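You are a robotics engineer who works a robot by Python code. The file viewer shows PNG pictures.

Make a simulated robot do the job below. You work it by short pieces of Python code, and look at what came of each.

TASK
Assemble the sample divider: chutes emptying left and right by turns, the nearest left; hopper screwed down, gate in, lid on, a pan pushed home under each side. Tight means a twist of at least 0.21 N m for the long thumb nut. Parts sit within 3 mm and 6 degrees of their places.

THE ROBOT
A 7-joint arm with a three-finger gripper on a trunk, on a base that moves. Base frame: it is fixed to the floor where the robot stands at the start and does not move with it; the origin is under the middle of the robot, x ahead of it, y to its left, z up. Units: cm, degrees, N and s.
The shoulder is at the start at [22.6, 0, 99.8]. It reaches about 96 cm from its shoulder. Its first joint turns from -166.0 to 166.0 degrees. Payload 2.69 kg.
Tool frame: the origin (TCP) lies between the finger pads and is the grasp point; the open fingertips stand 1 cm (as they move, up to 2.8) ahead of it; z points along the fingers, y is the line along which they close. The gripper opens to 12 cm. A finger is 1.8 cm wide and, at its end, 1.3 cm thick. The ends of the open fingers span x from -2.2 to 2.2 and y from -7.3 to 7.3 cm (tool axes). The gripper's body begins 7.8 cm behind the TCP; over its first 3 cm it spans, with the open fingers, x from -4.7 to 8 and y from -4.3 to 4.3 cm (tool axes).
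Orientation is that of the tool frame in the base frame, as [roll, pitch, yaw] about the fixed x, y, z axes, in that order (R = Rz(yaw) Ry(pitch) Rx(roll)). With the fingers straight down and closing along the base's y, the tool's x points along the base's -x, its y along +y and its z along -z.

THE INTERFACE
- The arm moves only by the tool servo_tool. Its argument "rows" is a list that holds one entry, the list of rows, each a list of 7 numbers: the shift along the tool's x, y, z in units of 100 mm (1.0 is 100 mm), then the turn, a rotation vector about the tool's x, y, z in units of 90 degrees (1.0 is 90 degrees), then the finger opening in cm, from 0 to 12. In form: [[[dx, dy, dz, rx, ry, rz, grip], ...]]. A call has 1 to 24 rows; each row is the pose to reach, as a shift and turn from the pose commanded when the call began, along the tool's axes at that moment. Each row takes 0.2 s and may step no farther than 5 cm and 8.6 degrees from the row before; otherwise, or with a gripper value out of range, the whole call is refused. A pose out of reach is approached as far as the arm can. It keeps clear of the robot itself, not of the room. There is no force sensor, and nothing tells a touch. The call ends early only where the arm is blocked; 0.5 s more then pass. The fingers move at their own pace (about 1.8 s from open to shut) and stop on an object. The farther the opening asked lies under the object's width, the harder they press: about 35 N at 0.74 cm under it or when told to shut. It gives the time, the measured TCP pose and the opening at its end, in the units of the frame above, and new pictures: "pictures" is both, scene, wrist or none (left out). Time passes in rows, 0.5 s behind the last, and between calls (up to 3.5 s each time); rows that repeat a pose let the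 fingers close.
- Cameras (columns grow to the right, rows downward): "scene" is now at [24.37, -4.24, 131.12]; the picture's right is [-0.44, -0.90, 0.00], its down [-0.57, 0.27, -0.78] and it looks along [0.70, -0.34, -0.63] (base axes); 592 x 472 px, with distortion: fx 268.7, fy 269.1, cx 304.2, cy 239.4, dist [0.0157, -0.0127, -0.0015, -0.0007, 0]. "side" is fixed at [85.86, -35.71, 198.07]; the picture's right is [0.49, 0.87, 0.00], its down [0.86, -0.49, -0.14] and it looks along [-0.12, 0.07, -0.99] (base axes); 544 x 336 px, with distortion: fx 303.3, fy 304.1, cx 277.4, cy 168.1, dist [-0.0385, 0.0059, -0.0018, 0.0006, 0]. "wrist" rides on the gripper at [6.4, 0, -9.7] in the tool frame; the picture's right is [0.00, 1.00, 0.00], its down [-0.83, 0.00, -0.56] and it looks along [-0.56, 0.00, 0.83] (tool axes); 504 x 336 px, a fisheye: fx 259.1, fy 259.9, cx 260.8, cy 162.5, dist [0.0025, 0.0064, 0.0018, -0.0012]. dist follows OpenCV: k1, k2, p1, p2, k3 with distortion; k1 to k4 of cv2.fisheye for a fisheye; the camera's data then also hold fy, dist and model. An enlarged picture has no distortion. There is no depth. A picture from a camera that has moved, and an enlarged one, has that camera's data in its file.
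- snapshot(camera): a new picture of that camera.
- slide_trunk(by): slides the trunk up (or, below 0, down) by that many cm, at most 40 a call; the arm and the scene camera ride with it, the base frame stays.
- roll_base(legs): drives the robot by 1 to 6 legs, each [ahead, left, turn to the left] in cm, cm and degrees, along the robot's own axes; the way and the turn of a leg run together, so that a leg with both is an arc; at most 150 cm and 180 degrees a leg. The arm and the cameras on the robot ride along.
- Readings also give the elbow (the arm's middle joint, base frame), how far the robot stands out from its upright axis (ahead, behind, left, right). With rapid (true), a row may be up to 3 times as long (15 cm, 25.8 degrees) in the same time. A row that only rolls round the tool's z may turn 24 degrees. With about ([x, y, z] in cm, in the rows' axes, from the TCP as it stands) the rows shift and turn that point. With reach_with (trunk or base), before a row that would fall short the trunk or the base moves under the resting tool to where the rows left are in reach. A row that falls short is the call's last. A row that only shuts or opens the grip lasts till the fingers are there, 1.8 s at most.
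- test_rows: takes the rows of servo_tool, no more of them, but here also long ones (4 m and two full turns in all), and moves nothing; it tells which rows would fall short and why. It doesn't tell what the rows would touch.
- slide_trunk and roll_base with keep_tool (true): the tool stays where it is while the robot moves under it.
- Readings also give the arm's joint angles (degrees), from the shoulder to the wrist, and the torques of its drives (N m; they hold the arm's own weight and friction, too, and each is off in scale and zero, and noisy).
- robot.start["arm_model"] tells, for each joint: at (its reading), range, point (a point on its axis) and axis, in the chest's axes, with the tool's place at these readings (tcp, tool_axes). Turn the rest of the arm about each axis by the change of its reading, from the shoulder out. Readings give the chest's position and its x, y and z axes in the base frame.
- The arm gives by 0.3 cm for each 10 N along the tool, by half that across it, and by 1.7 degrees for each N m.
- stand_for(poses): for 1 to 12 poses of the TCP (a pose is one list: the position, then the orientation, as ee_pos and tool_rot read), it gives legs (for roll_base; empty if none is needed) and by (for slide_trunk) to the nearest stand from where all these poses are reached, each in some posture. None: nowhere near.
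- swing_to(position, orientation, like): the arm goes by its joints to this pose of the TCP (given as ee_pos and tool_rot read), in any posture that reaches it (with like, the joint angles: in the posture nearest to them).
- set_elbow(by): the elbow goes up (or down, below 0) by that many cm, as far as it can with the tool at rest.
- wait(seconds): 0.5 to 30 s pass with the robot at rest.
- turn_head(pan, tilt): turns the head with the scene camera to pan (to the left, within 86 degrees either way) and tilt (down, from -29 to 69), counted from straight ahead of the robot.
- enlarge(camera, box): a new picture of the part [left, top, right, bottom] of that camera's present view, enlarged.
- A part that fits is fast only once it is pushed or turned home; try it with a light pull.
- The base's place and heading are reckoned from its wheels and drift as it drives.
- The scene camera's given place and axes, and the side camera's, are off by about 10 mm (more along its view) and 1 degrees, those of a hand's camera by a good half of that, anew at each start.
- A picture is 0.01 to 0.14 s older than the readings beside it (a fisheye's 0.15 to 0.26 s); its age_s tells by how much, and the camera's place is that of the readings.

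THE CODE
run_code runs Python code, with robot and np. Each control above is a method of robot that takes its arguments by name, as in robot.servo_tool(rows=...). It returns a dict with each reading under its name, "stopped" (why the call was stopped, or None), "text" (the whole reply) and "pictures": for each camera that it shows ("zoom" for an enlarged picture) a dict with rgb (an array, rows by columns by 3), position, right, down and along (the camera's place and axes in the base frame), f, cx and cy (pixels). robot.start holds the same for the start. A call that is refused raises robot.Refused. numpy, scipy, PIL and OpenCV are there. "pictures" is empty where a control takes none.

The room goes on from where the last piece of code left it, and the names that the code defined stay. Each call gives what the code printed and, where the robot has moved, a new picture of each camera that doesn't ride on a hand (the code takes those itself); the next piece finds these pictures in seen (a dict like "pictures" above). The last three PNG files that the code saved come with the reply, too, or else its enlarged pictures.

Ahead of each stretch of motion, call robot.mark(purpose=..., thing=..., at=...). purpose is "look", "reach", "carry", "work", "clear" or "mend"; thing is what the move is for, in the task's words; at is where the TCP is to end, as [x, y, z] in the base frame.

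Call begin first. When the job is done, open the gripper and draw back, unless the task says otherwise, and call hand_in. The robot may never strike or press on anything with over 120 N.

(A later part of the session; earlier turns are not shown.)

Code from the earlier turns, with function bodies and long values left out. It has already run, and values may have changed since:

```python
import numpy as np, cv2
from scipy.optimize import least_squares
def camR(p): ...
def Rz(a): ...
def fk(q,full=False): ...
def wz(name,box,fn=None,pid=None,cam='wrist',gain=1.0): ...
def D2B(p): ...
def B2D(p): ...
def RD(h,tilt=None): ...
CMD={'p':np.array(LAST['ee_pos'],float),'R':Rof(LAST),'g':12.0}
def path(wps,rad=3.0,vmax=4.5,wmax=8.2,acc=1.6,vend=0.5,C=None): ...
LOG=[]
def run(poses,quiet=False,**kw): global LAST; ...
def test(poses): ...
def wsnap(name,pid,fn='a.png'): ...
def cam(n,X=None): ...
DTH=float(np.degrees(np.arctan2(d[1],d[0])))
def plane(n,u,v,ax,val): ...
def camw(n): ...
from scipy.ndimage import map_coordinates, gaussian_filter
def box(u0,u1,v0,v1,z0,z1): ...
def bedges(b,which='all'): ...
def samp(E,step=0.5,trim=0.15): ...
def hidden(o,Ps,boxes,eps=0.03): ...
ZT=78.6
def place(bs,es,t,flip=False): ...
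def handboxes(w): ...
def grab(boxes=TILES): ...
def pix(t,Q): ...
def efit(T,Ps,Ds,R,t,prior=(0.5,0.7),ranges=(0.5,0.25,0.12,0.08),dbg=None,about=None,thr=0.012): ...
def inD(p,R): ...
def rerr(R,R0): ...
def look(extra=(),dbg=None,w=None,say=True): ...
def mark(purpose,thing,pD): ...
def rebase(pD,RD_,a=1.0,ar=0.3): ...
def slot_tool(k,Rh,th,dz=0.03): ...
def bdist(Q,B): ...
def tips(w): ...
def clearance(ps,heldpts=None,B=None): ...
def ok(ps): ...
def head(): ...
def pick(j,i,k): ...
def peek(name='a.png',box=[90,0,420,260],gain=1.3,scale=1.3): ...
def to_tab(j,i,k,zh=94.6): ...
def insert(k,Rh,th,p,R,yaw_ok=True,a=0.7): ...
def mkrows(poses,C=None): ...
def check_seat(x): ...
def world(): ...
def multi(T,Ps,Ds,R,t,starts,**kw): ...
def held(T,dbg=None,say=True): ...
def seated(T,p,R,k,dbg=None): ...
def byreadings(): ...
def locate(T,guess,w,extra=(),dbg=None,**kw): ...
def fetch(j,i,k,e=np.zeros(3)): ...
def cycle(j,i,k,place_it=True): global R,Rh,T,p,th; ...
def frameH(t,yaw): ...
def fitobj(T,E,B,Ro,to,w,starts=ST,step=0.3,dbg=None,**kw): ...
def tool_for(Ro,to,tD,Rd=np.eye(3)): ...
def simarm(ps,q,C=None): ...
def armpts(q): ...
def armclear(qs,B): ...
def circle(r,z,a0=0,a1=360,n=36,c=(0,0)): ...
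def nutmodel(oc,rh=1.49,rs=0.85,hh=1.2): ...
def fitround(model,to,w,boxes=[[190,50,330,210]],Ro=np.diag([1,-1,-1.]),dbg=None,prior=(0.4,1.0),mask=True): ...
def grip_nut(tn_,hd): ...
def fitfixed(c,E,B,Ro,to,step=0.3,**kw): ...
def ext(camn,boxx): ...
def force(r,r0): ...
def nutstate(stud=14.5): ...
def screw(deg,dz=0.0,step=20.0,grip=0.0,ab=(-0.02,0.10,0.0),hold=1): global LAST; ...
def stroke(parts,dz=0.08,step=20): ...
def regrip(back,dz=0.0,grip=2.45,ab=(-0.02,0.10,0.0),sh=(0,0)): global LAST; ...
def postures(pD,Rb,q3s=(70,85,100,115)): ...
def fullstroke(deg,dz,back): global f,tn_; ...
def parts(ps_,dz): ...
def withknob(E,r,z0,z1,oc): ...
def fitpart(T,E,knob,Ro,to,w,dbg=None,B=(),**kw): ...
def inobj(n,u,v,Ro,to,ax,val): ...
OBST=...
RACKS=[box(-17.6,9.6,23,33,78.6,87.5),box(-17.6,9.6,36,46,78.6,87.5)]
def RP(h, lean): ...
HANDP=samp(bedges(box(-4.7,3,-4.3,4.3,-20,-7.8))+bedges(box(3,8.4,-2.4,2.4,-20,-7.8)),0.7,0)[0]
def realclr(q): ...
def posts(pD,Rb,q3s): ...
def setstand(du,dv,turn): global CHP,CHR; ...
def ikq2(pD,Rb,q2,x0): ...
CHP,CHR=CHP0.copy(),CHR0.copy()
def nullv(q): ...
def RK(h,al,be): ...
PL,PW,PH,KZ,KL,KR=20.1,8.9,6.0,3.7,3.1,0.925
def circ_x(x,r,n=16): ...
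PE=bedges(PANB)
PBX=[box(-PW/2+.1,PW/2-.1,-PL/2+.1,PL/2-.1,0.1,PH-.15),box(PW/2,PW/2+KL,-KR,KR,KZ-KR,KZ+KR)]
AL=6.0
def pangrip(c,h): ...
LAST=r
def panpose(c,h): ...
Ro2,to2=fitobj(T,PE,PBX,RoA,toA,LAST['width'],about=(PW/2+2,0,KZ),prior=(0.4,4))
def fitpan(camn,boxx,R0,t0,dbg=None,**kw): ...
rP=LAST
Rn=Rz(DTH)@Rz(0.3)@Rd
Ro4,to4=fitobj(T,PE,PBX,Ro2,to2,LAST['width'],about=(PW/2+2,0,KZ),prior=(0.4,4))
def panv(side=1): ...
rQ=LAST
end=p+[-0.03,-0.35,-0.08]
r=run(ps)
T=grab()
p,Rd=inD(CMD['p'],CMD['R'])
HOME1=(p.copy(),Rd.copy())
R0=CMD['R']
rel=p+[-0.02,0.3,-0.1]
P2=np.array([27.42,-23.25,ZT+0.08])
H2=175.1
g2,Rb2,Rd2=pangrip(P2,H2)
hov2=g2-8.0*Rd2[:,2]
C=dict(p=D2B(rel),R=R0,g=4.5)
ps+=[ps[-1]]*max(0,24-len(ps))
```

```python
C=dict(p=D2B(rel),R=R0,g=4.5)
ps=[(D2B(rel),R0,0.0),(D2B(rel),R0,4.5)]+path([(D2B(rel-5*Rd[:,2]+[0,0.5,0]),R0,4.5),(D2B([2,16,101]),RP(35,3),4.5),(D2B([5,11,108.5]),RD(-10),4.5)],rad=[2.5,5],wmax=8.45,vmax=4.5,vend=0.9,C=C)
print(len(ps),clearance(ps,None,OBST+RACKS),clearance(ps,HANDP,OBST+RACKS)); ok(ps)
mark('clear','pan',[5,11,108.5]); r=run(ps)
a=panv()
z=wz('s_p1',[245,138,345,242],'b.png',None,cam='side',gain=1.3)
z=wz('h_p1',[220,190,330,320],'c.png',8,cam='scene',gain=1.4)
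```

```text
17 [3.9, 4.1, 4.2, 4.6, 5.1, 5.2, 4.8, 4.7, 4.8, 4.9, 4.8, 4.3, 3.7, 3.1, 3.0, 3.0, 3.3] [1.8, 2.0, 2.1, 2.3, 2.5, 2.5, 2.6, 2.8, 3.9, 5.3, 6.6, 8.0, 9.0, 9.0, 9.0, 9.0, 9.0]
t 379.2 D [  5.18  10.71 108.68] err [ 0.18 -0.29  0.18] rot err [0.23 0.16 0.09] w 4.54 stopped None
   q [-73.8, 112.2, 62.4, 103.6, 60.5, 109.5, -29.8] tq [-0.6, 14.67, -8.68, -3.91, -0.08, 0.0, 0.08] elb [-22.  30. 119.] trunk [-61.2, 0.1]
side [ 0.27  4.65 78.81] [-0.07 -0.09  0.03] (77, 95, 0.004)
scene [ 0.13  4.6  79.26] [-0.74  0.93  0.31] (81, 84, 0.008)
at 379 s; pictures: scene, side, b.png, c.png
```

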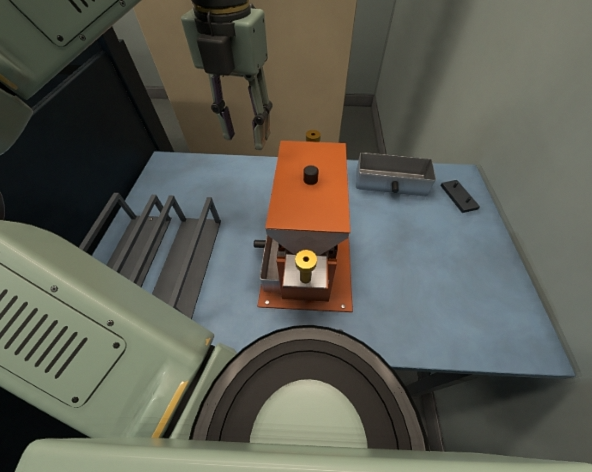

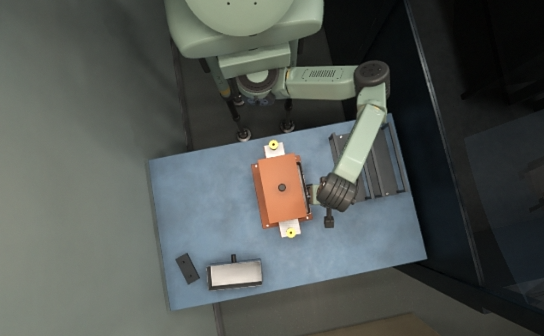

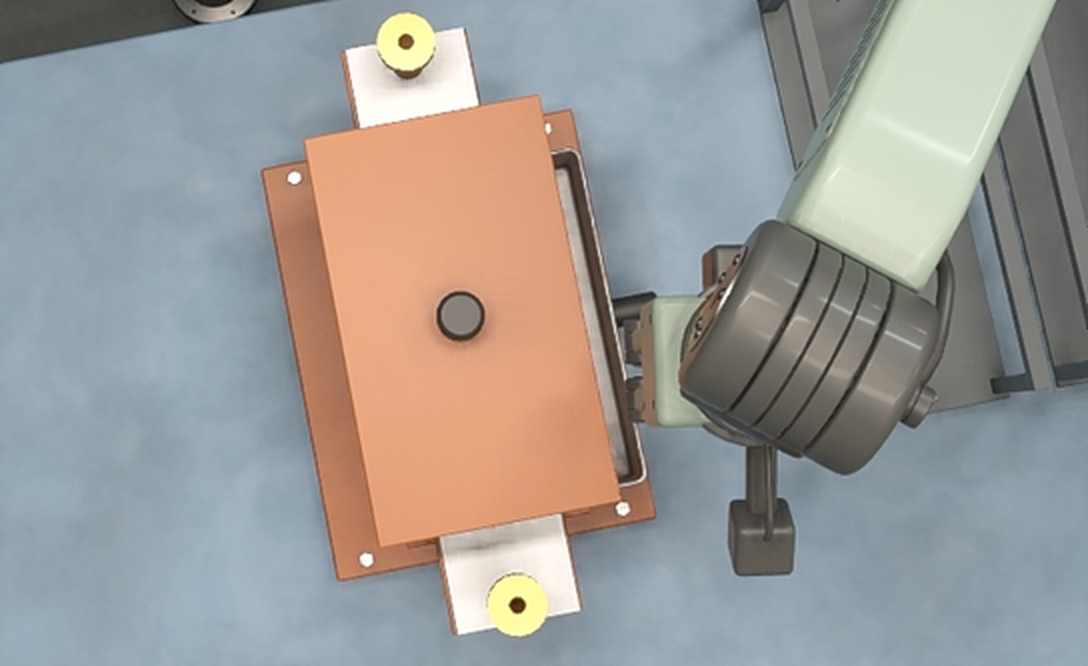

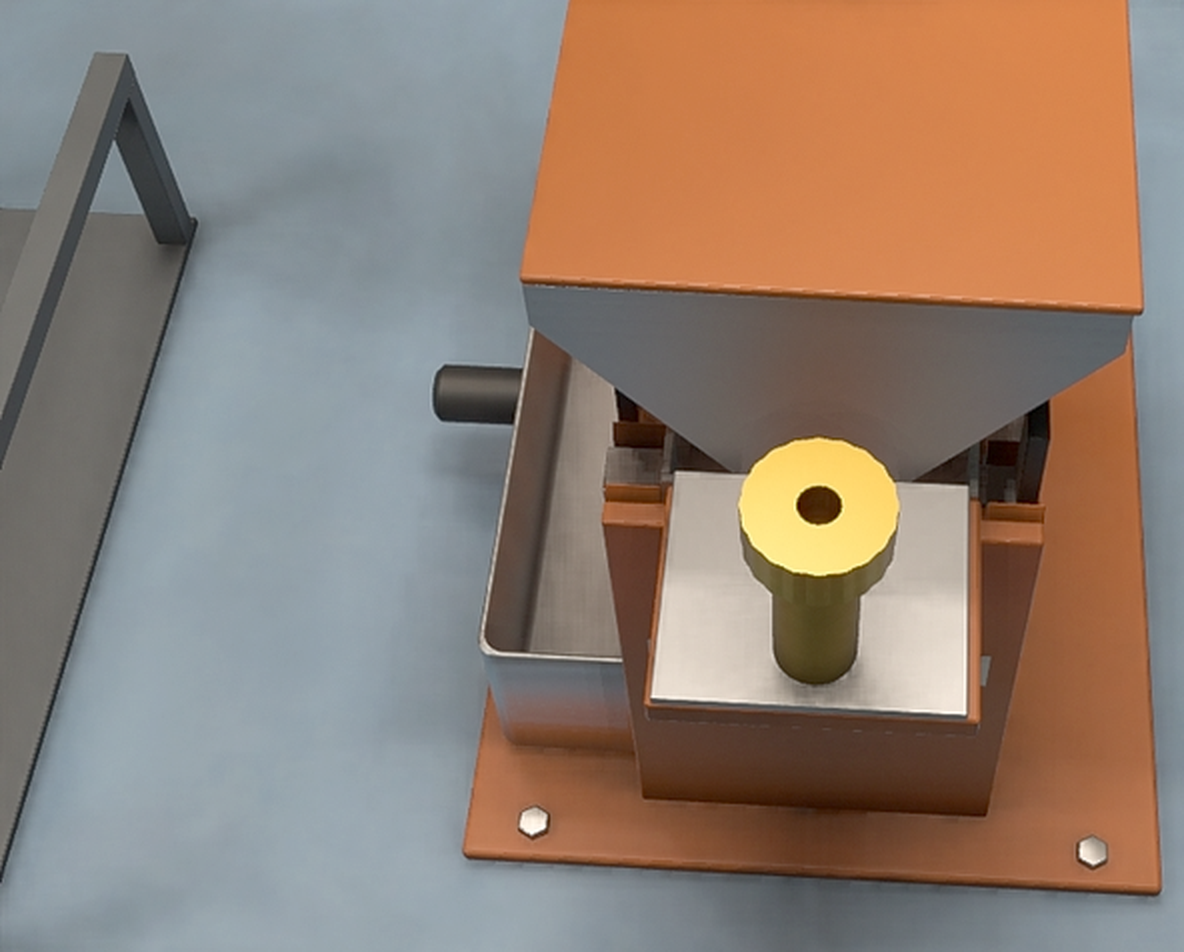

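```python
z=wz('sA',[288,150,318,180],'a.png',None,cam='side',gain=1.2)
z=wz('sB',[294,195,324,225],'b.png',None,cam='side',gain=1.2)
w=wsnap('wA',None,'c.png')
```

```text
at 379 s; pictures: a.png, b.png, c.png
```

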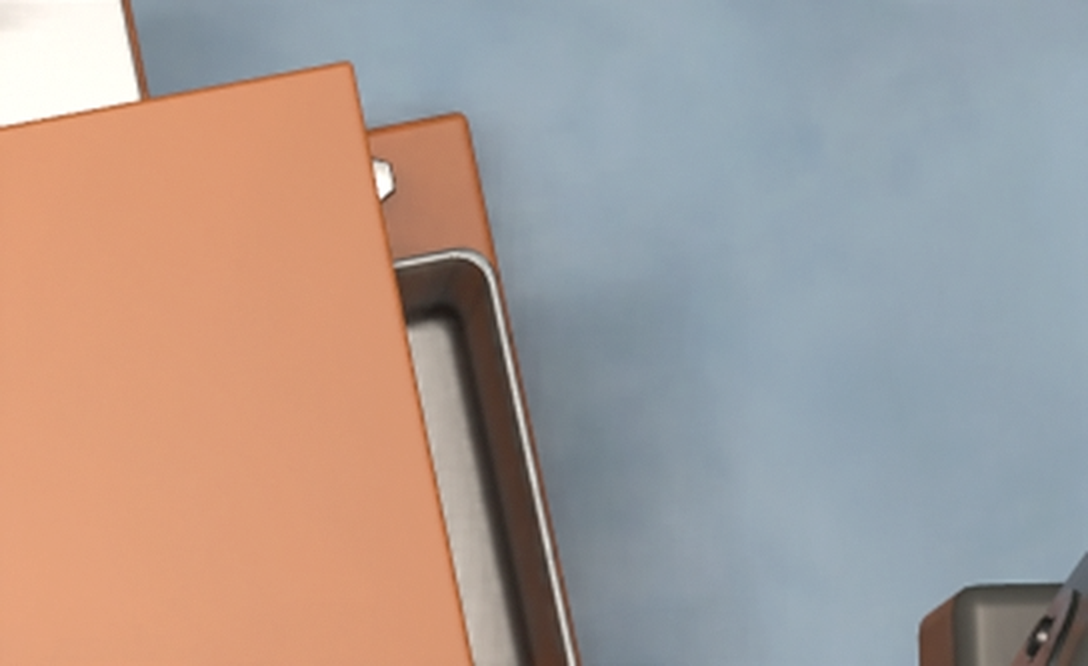

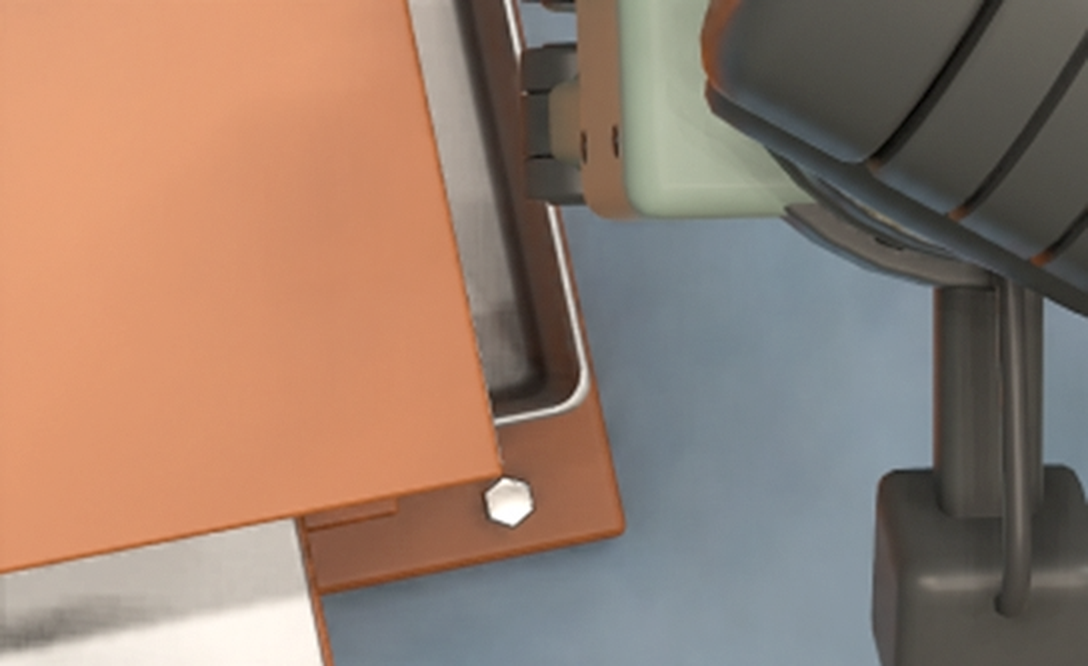

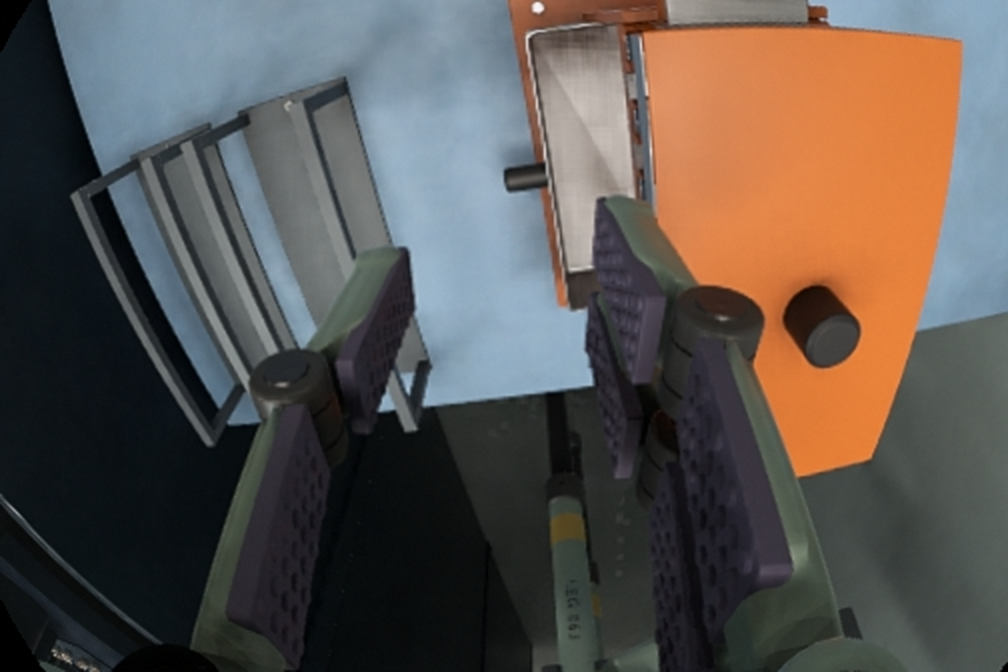

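```python
print('plate near',plane('sA',420/2,121/2,2,79.05),'pan near',plane('sA',430/2,253/2,2,85.05))
print('plate far',plane('sB',530/2,555/2,2,79.05),'pan far',plane('sB',530/2,423/2,2,85.05))
print('pan outer',plane('sA',540/2,455/2,2,85.05),plane('sB',578/2,300/2,2,85.05),'plate outer',plane('sA',483/2,190/2,2,79.05),plane('sB',614/2,470/2,2,79.05))
z=wz('wB',[250,0,340,60],'a.png',None,gain=1.3)
z=wz('wC',[245,60,335,170],'b.png',None,gain=1.3)
print(B2D(cam('sA')['position']), B2D(cam('wB')['position']))
```

```text
plate near [-14.75   5.62  79.05] pan near [-12.58   5.08  85.05]
plate far [ 7.37  4.59 79.05] pan far [ 6.21  4.46 85.05]
pan outer [-10.68   5.66  85.05] [ 5.27  5.07 85.05] plate outer [-14.02   6.05  79.05] [ 6.78  5.47 79.05]
[  5.83  -2.34 199.71] [ 11.05   9.26 117.99]
at 379 s; pictures: a.png, b.png
```

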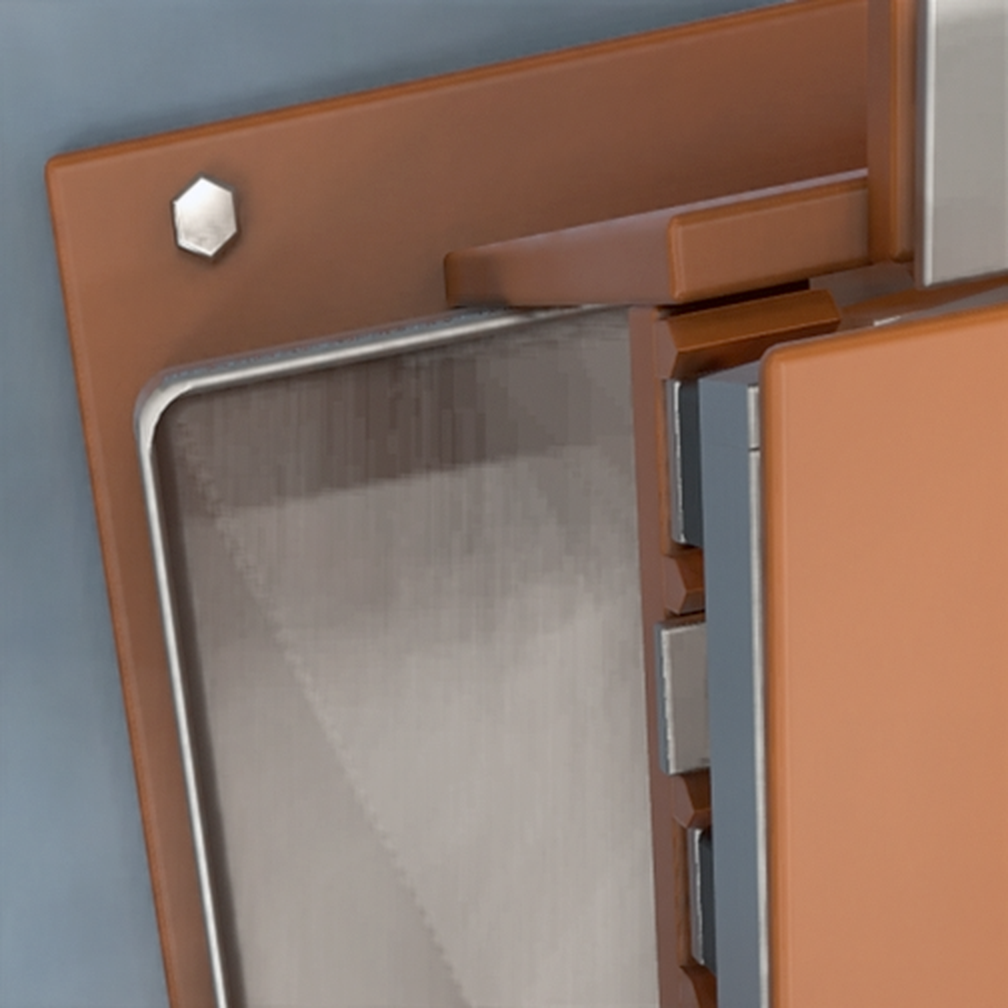

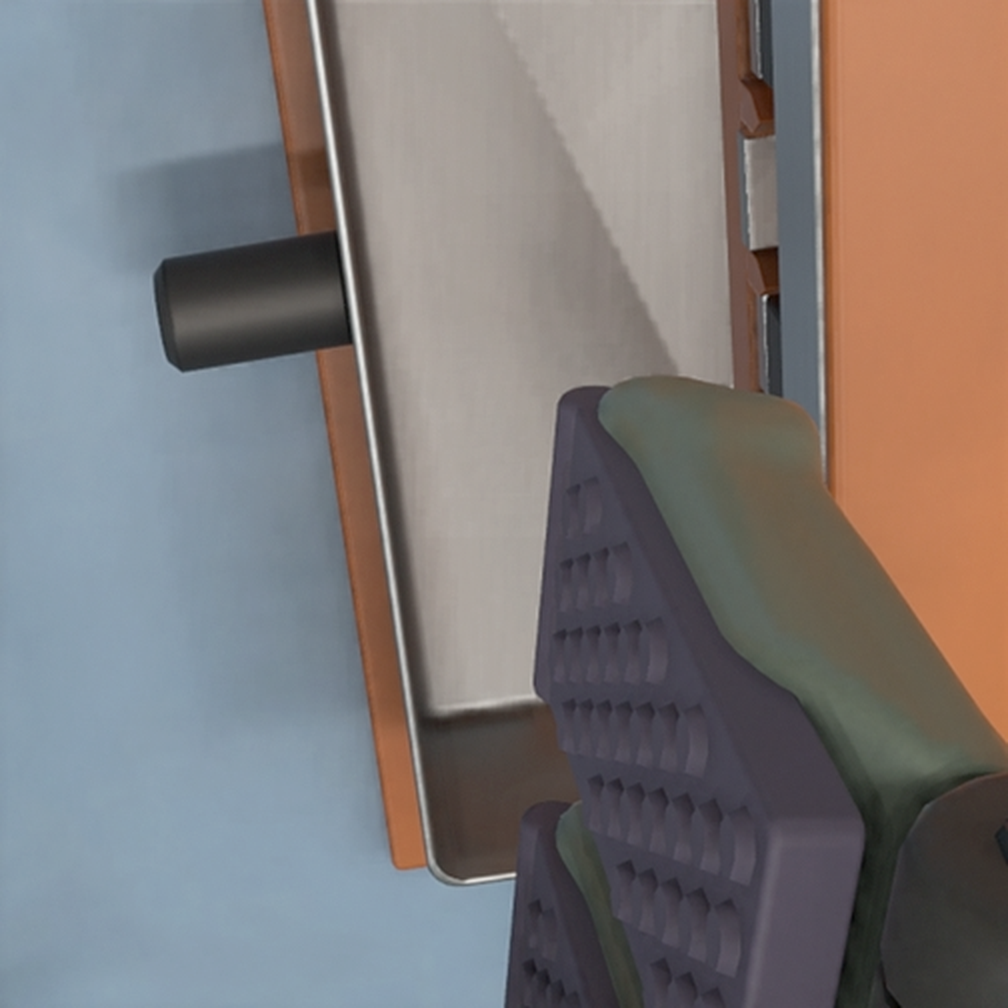

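```python
print('plate near',plane('sA',420,121,2,79.05),'pan near',plane('sA',430,253,2,85.05))
print('plate far',plane('sB',530,555,2,79.05),'pan far',plane('sB',530,423,2,85.05))
print('pan outer',plane('sA',540,455,2,85.05),plane('sB',578,300,2,85.05),'plate outer',plane('sA',483,190,2,79.05),plane('sB',614,470,2,79.05))
print('wrist: wall foot',plane('wB',448,303,2,79.05),plane('wB',446,255,2,79.05),'pan rim',plane('wB',440,322,2,85.05),'pan foot',plane('wB',400,318,2,79.05),'plate end',plane('wB',400,82,2,79.05),'wall top',plane('wB',678,303,2,97.0))
print('knob',plane('wC',262,247,2,82.75),plane('wC',275,358,2,82.75),'near rim',plane('wC',490,884,2,85.05),'plate near',plane('wC',410,869,2,79.05))
```

```text
plate near [-12.93   9.13  79.05] pan near [-9.71  8.27 85.05]
plate far [13.05  8.22 79.05] pan far [10.54  8.14 85.05]
pan outer [-5.93  9.41 85.05] [ 8.68  9.36 85.05] plate outer [-11.47   9.99  79.05] [11.88  9.99 79.05]
wrist: wall foot [10.31  4.95 79.05] [10.84  4.92 79.05] pan rim [10.26  5.72 85.05] pan foot [10.25  5.59 79.05] plate end [12.76  5.33 79.05] wall top [10.38  5.31 97.  ]
knob [ 0.97 10.51 82.75] [-0.84 10.59 82.75] near rim [-10.06   8.24  85.05] plate near [-13.26   9.65  79.05]
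at 379 s; pictures: none, as the robot has not moved
```

```python
ph,Rdh=HOME1; gm=np.array([-0.10,11.92,83.95]); print(ph)
ps=path([(D2B([2,16,101]),RP(35,3),4.0),(D2B(gm-5*Rdh[:,2]+[0.15,0.3,0]),R0,4.0),(D2B(gm+[0.12,0,0]),R0,4.0,1.8)],rad=[5,2.5],wmax=8.45,vmax=4.5,vend=0.5)
ps+=[ps[-1]]
print(len(ps),clearance(ps,None,OBST+RACKS+[box(-10,10.5,0.2,9.35,79,85.1)]),clearance(ps,HANDP,OBST+RACKS)); ok(ps)
mark('mend','pan',gm); r=run(ps); rM=r
w=wsnap('p1m',None,'a.png'); byreadings()
z=wz('wD',[190,80,330,230],'b.png',None,gain=1.6)
```

```text
[-0.09 11.27 83.94]
18 [3.3, 3.0, 3.1, 3.2, 3.9, 4.5, 4.9, 5.1, 5.1, 4.9, 5.0, 4.5, 2.9, 1.4, 0.6, 0.3, 0.1, 0.1] [9.0, 9.0, 9.0, 9.0, 9.0, 8.0, 6.7, 5.3, 4.0, 2.9, 2.7, 2.7, 2.7, 2.7, 2.5, 2.5, 2.4, 2.4]
t 383.1 D [ 0.06 11.87 84.06] err [ 0.04 -0.05  0.11] rot err [ 0.5   0.   -0.41] w 4.02 stopped None
   q [-88.0, 106.8, 91.1, 128.3, 72.7, 75.5, -127.3] tq [-0.67, 13.65, -9.05, -2.17, -0.02, -0.13, 0.06] elb [-30.  33. 114.] trunk [-61.2, 0.1]
by readings - aim [-0.08  0.07  0.23]
at 383 s; pictures: scene, side, a.png, b.png
```

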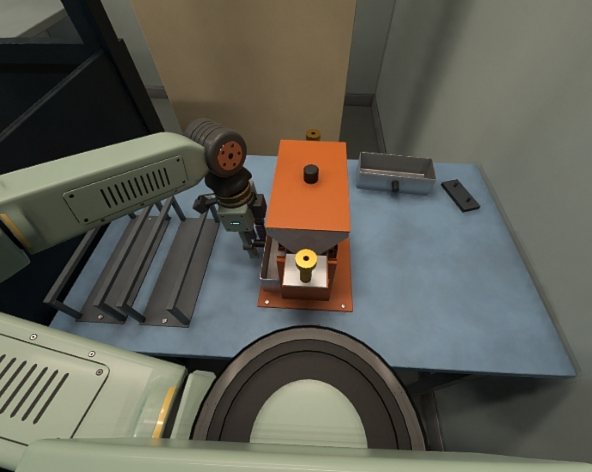

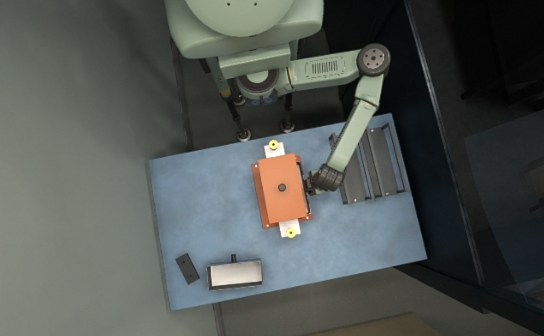

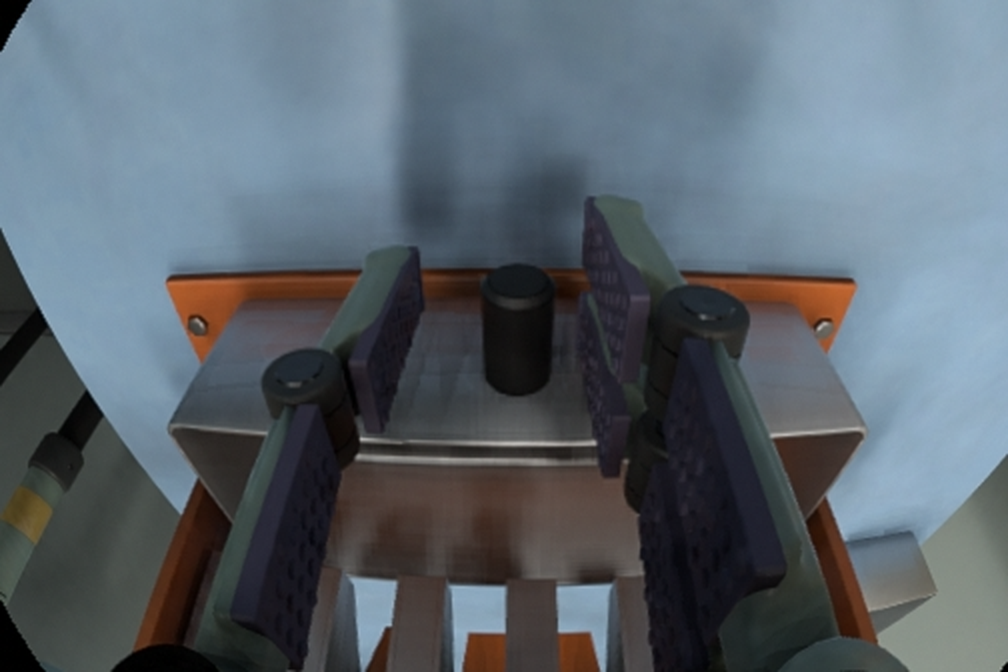

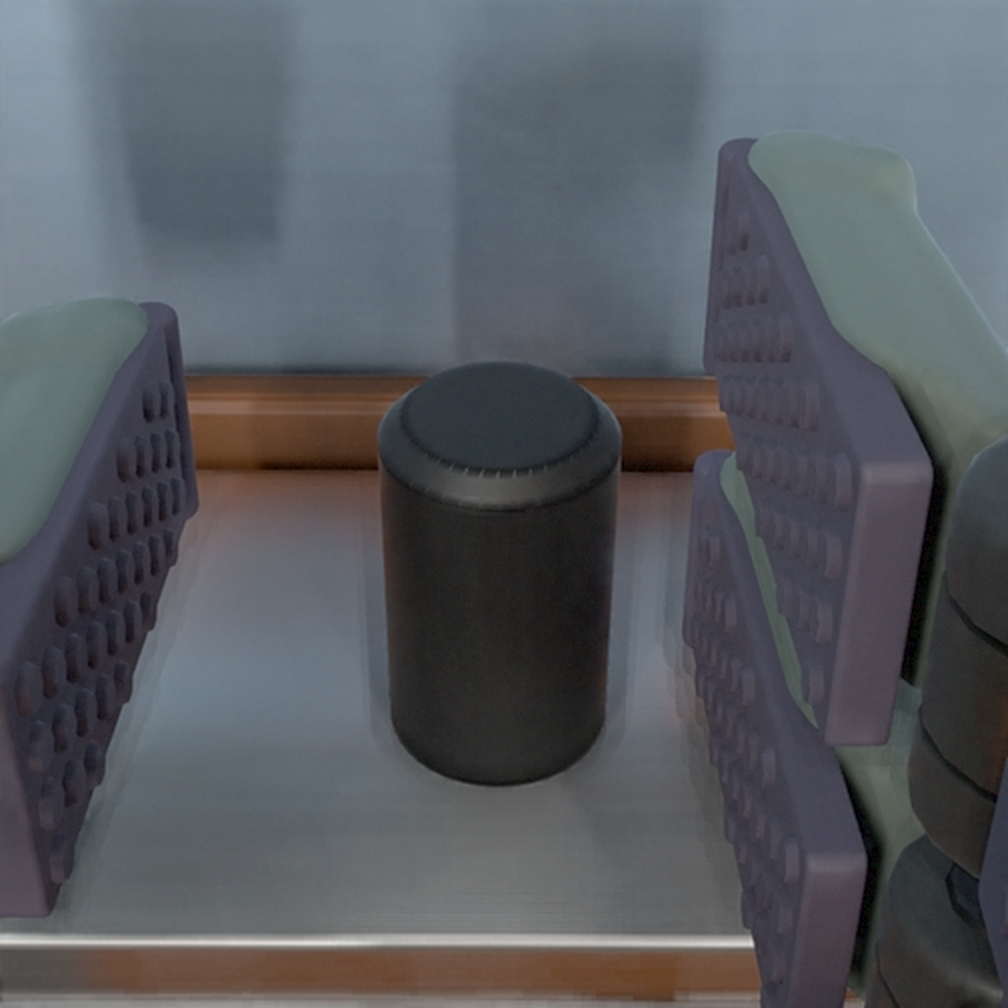

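```python
p,Rd=inD(CMD['p'],CMD['R']); p1=p+[0.05,0,0]; R0=CMD['R']
mark('mend','pan',p1+[0,-0.2,0])
ps=[(D2B(p1),R0,3.0),(D2B(p1),R0,0.0),(D2B(p1+[0,-0.12,0]),R0,0.0),(D2B(p1+[0,-0.25,0]),R0,0.0),(D2B(p1+[0,-0.25,0]),R0,0.0)]
r=run(ps); print(force(r,rM))
def pan_ends(side=1):
    """pan rim against the plate, from the overhead camera"""
    out=[]
    for sg in (-1,1):
        c=ext('side',([288,150,318,180] if sg<0 else [294,195,324,225]) if side>0 else ([243,156,273,186] if sg<0 else [251,203,281,233]))
        o=B2D(c['position']); Rc=Rz(-DTH)@camR(c); g=gaussian_filter(np.sqrt(c['rgb'].astype(np.float32)/255),(1,1,0))
        def prof(P):
            a=pix(c,(P.reshape(-1,3)-o)@Rc); return np.stack([map_coordinates(g[...,k],[a[:,1],a[:,0]],order=1) for k in range(3)],-1).reshape(P.shape).mean(1)
        def ridge(s,v):  # bright rim
            j=v.min(1); j=j-gaussian_filter(j,25); return s[np.argmax(j)]
        def step(s,v): return s[np.argmax(np.abs(np.gradient(v[:,2]-v[:,0])))]
        s=np.arange(9.3,11,0.01); vv=np.linspace(8.05,8.5,6)*side
        pe=ridge(s,prof(np.stack(np.broadcast_arrays(sg*s[:,None],vv[None],85.05),-1)))
        s=np.arange(12.6,13.5,0.01); vv=np.linspace(8.8,9.6,6)*side
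        pl=step(s,prof(np.stack(np.broadcast_arrays(sg*s[:,None],vv[None],79.0),-1)))
        s=np.arange(8.7,9.9,0.01); uu=np.linspace(7,9,8)*sg
        po=ridge(s,prof(np.stack(np.broadcast_arrays(uu[None],side*s[:,None],85.05),-1)))
        out.append((pe,pl,po))
    o=np.array(out); print('rim ends',o[:,0],'plate ends',o[:,1],'-> u offset %.2f'%((o[1,0]-o[0,0]-o[1,1]+o[0,1])/2),'outer rim v near/far',o[:,2])
pan_ends(); a=panv(); w=wsnap('p1n',None,'a.png')
```

```text
t 385.1 D [ 0.16 11.89 84.06] err [0.09 0.22 0.11] rot err [ 0.4   0.1  -0.02] w 1.74 stopped None
   q [-87.9, 106.8, 91.1, 128.3, 72.8, 75.5, -127.7] tq [1.33, 12.56, -9.28, -0.65, -0.73, -0.85, 0.15] elb [-30.  33. 114.] trunk [-61.2, 0.1]
(array([-0.66,  5.13,  1.4 ]), 0.09)
rim ends [ 9.97 10.06] plate ends [12.96 13.02] -> u offset 0.01 outer rim v near/far [9.21 9.22]
side [-0.07  4.65 78.86] [-0.05 -0.13  0.03] (77, 95, 0.004)
scene [ 0.15  4.68 79.06] [-0.01 -0.53 -0.05] (80, 85, 0.006)
at 385 s; pictures: scene, side, a.png
```

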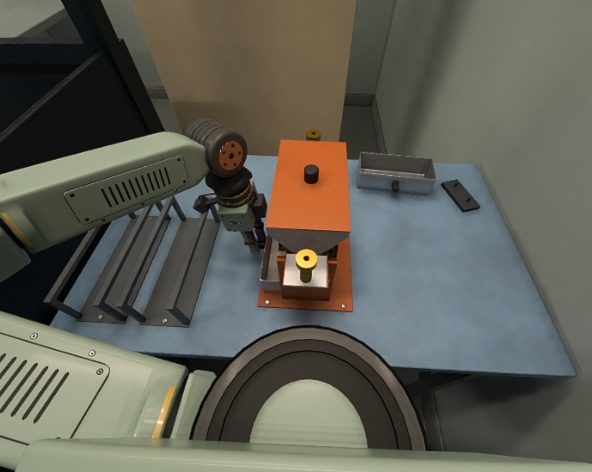

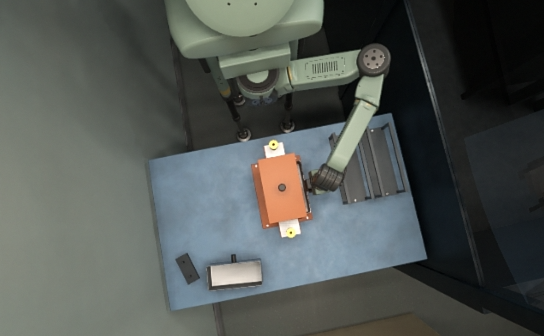

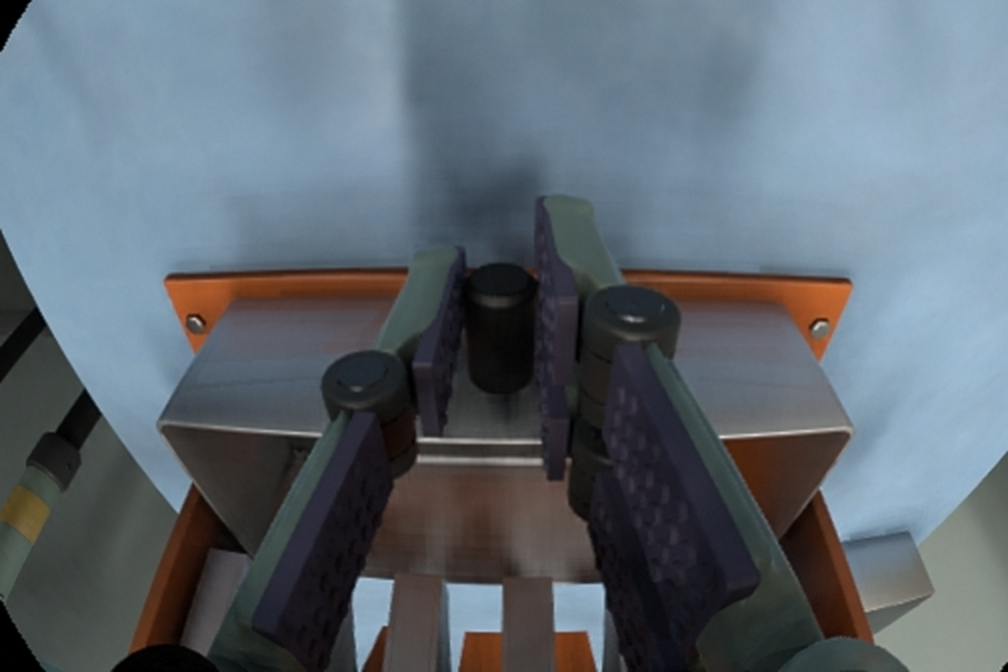

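```python
p,Rd=inD(CMD['p'],CMD['R']); rel=p+[0.03,0.28,0]
mark('clear','pan',[5,11,108.5])
r=run([(D2B(rel),R0,0.0),(D2B(rel),R0,0.0),(D2B(rel),R0,2.7)]); print(force(r,rM))
pan_ends(); a=panv(); w=wsnap('p1o',None,'a.png')
```

```text
t 386.0 D [ 0.14 12.   84.02] err [0.04 0.05 0.07] rot err [ 0.4   0.1  -0.22] w 2.69 stopped None
   q [-87.8, 106.8, 91.2, 128.0, 72.7, 75.5, -127.2] tq [-0.27, 12.79, -8.72, -1.9, -0.15, -0.08, 0.1] elb [-30.  33. 114.] trunk [-61.2, 0.1]
(array([-0.28,  0.66,  1.33]), 0.04)
rim ends [ 9.91 10.11] plate ends [12.96 13.02] -> u offset 0.07 outer rim v near/far [9.31 9.23]
side [-0.04  4.71 78.85] [-0.08 -0.1  -0.32] (77, 95, 0.005)
scene [ 0.16  4.74 79.09] [-0.17 -0.48 -0.31] (80, 85, 0.007)
at 386 s; pictures: scene, side, a.png
```

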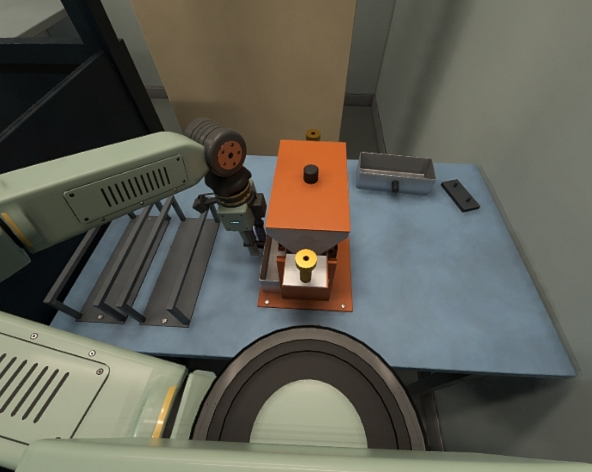

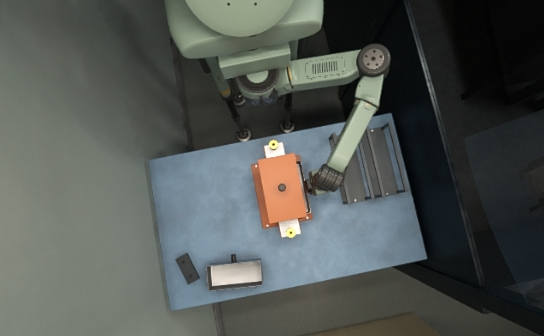

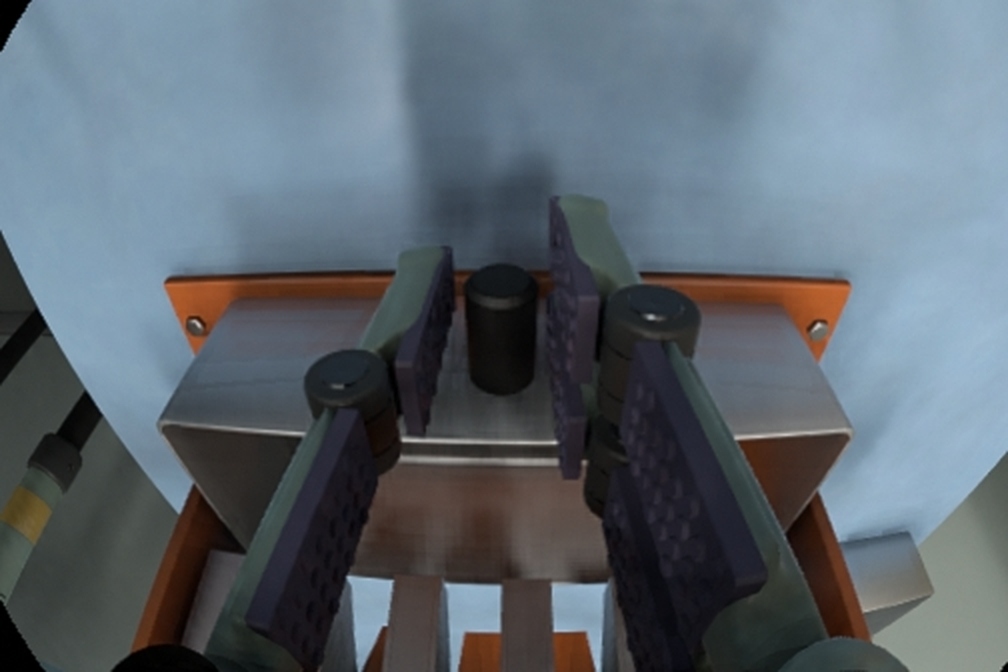

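```python
p,Rd=inD(CMD['p'],CMD['R'])
SG=2.55
g2,Rb2,Rd2=pangrip(P2,H2); hov2=g2-8.0*Rd2[:,2]; print(g2,hov2)
ps=path([(D2B(p-4*Rd[:,2]+[0,0.4,0]),R0,3.2),(D2B([2,16,101]),RP(35,3),4.5),(D2B([5,11,108.5]),RD(-10),4.5)],rad=[2,5],wmax=8.45,vmax=4.5,vend=0.9)
print(len(ps),clearance(ps,None,OBST+RACKS),clearance(ps,HANDP,OBST+RACKS)); ok(ps)
C=dict(p=ps[-1][0],R=ps[-1][1],g=4.5)
ps2=path([(D2B([19.5,-16,108]),RP(-125,3),4.5),(D2B(hov2),Rb2,4.5)],rad=8,wmax=8.45,vmax=4.5,vend=0.9,C=C); print(len(ps2))
mark('clear','pan',[5,11,108.5]); r=run(ps)
ps2+=[ps2[-1]]*max(0,min(2,24-len(ps2)))
print(clearance(ps2,None,OBST+RACKS),clearance(ps2,HANDP,OBST+RACKS)); ok(ps2)
mark('reach','pan',hov2); r=run(ps2); print(realclr(r['joint angles']))
pan_ends()
w=wsnap('p2h',None,'a.png')
T=grab(); p,Rd=inD(CMD['p'],CMD['R'])
Ro1,to1=fitobj(T,PE,PBX,Rd.T@Rz(H2),Rd.T@(P2-p),LAST['width'],about=(PW/2,0,KZ),dbg='b.png')
print('pan in aim frame',p+Rd@to1,rerr(Rd@Ro1,Rz(H2))); byreadings()
```

```text
[ 20.37 -22.75  83.63] [ 19.53 -22.67  91.59]
15 [4.6, 5.0, 5.4, 5.5, 5.1, 5.0, 5.0, 5.0, 4.8, 4.3, 3.7, 3.1, 3.0, 3.0, 3.3] [2.5, 2.7, 2.7, 2.7, 2.7, 2.9, 3.9, 5.3, 6.7, 8.0, 9.0, 9.0, 9.0, 9.0, 9.0]
23
t 389.5 D [  5.13  10.87 108.52] err [ 0.13 -0.13  0.02] rot err [ 0.33  0.14 -0.11] w 4.47 stopped None
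   q [-73.5, 111.6, 62.0, 103.6, 60.9, 110.0, -29.9] tq [0.1, 13.88, -8.4, -3.49, -0.05, 0.01, 0.03] elb [-22.  30. 118.] trunk [-61.2, 0.1]
[3.3, 3.3, 3.2, 3.2, 3.1, 3.1, 3.0, 3.0, 3.0, 3.0, 3.2, 3.8, 5.0, 6.4, 7.8, 9.0, 9.0, 9.0, 9.0, 9.0, 9.0, 9.0, 9.0, 9.0] [9.0, 9.0, 9.0, 9.0, 9.0, 9.0, 9.0, 9.0, 9.0, 9.0, 9.0, 9.0, 9.0, 9.0, 9.0, 9.0, 9.0, 9.0, 9.0, 9.0, 9.0, 9.0, 9.0, 9.0]
t 394.6 D [ 19.74 -22.91  91.57] err [ 0.21 -0.23 -0.02] rot err [ 0.34  0.47 -0.38] w 4.47 stopped None
   q [-20.6, 98.6, 82.0, 87.0, 86.8, 95.8, 118.9] tq [-0.98, 19.76, -10.52, -0.64, 0.08, -0.06, 0.03] elb [ -0.   9. 109.] trunk [-61.2, 0.1]
{'up': np.float64(0.4), 'el': np.float64(-0.4), 'fo': np.float64(4.1), 'E': array([  0.,   9., 109.]), 'W': array([ 17., -23., 115.])}
rim ends [ 9.3  10.11] plate ends [13.26 13.02] -> u offset 0.52 outer rim v near/far [8.7  9.24]
fit: shift [-0.08 -0.02 -0.39] turn [ 0.46  1.33 -0.08] (163, 152, 0.011)
pan in aim frame [ 27.58 -23.28  78.38] [-0.57 -1.28 -0.08]
by readings - aim [ 0.05 -0.03  0.15]
at 395 s; pictures: scene, side, a.png, b.png
```

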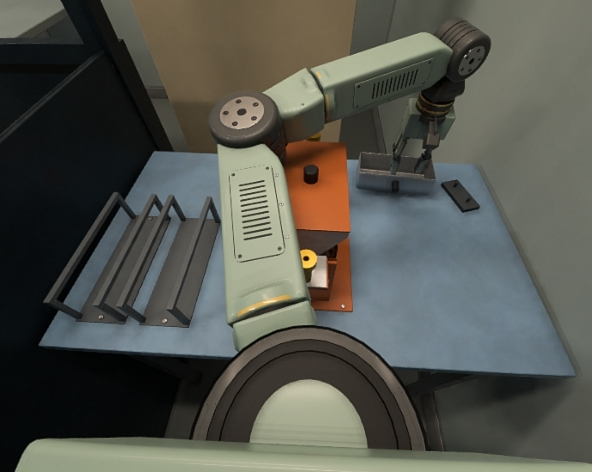

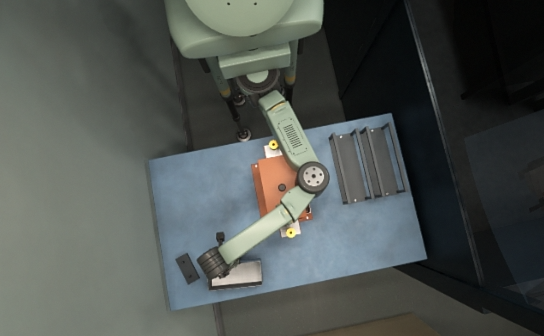

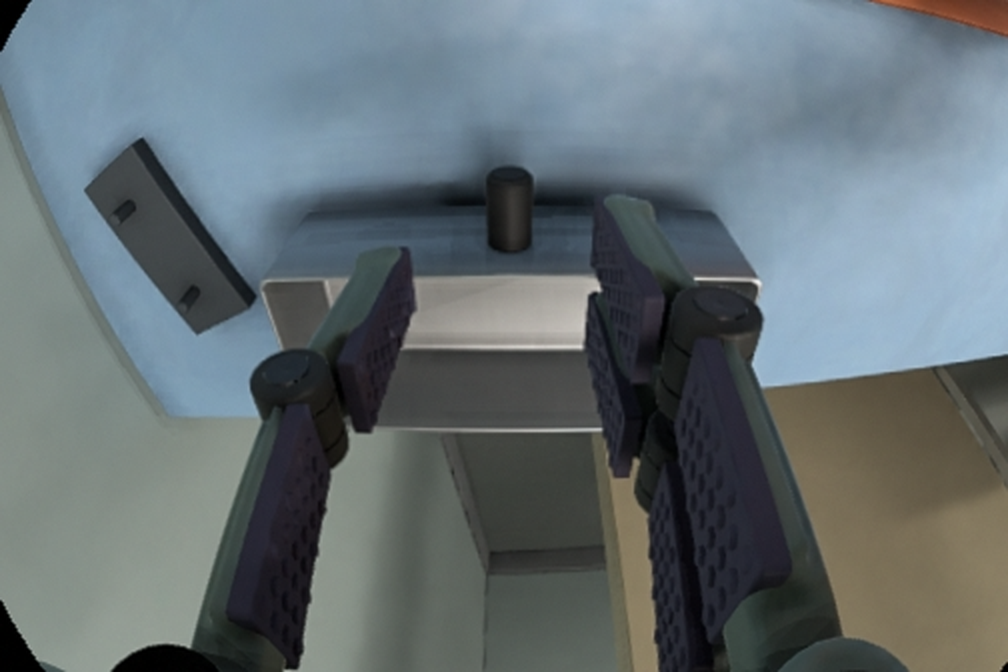

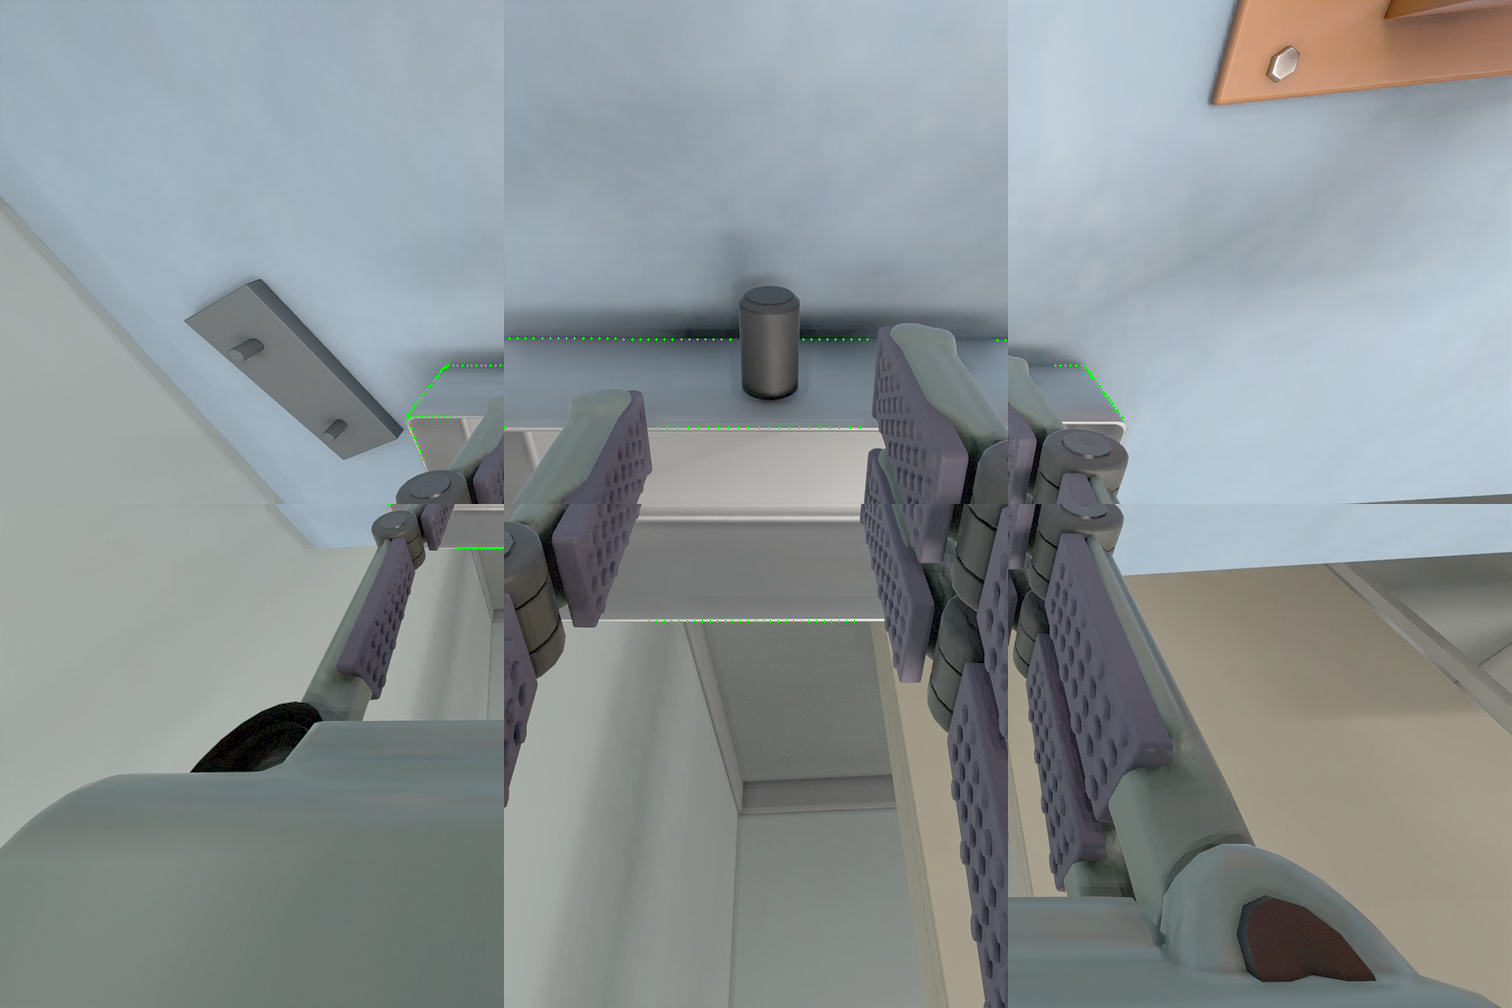

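```python
z=wz('h_e',[200,80,360,240],'a.png',8,cam='scene',gain=1.4)
z=wz('s_e',[245,138,345,242],'b.png',None,cam='side',gain=1.3)
# gravity model from the free-air log
def feats(q):
    p1,R1,pts,axs=fk(q,True); cs=[pts[3],pts[5],p1]; F=np.zeros((7,3))
    for k,(c,last) in enumerate(zip(cs,(3,5,7))):
        for j in range(last): F[j,k]=np.cross(axs[j],(c-pts[j])/100)[2]
    return F
Qs=np.array([l['joint angles'] for c,l in LOG]); TQ=np.array([l['joint torques'] for c,l in LOG]); FF=np.array([feats(q) for q in Qs])
for j in (1,2,3):
    A=np.c_[FF[:,j],np.ones(len(Qs))]; x=least_squares(lambda x:A[:-1]@x-TQ[:-1,j],np.zeros(4),loss='cauchy',f_scale=.5).x
    print(j+1,'now',TQ[-1,j],'expected',round(A[-1]@x,2),'median dev',round(np.median(np.abs(A@x-TQ[:,j])),2))
q=np.array(LAST['joint angles']); p1,R1,pts,axs=fk(q,True); print('elbow point',B2D(CHP+CHR@pts[3]),'axis',(CHR@axs[3])@Rz(DTH),'upper axis pt',B2D(CHP+CHR@pts[2]),'reading',B2D(LAST['elbow']))
```

```text
2 now 19.76 expected 19.33 median dev 0.36
3 now -10.52 expected -10.25 median dev 0.27
4 now -0.64 expected -0.98 median dev 0.26
elbow point [  0.21   8.68 109.47] axis [ 0.19 -0.08 -0.98] upper axis pt [-24.21   2.92 105.23] reading [ -0.1    8.74 109.31]
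at 395 s; pictures: a.png, b.png
```

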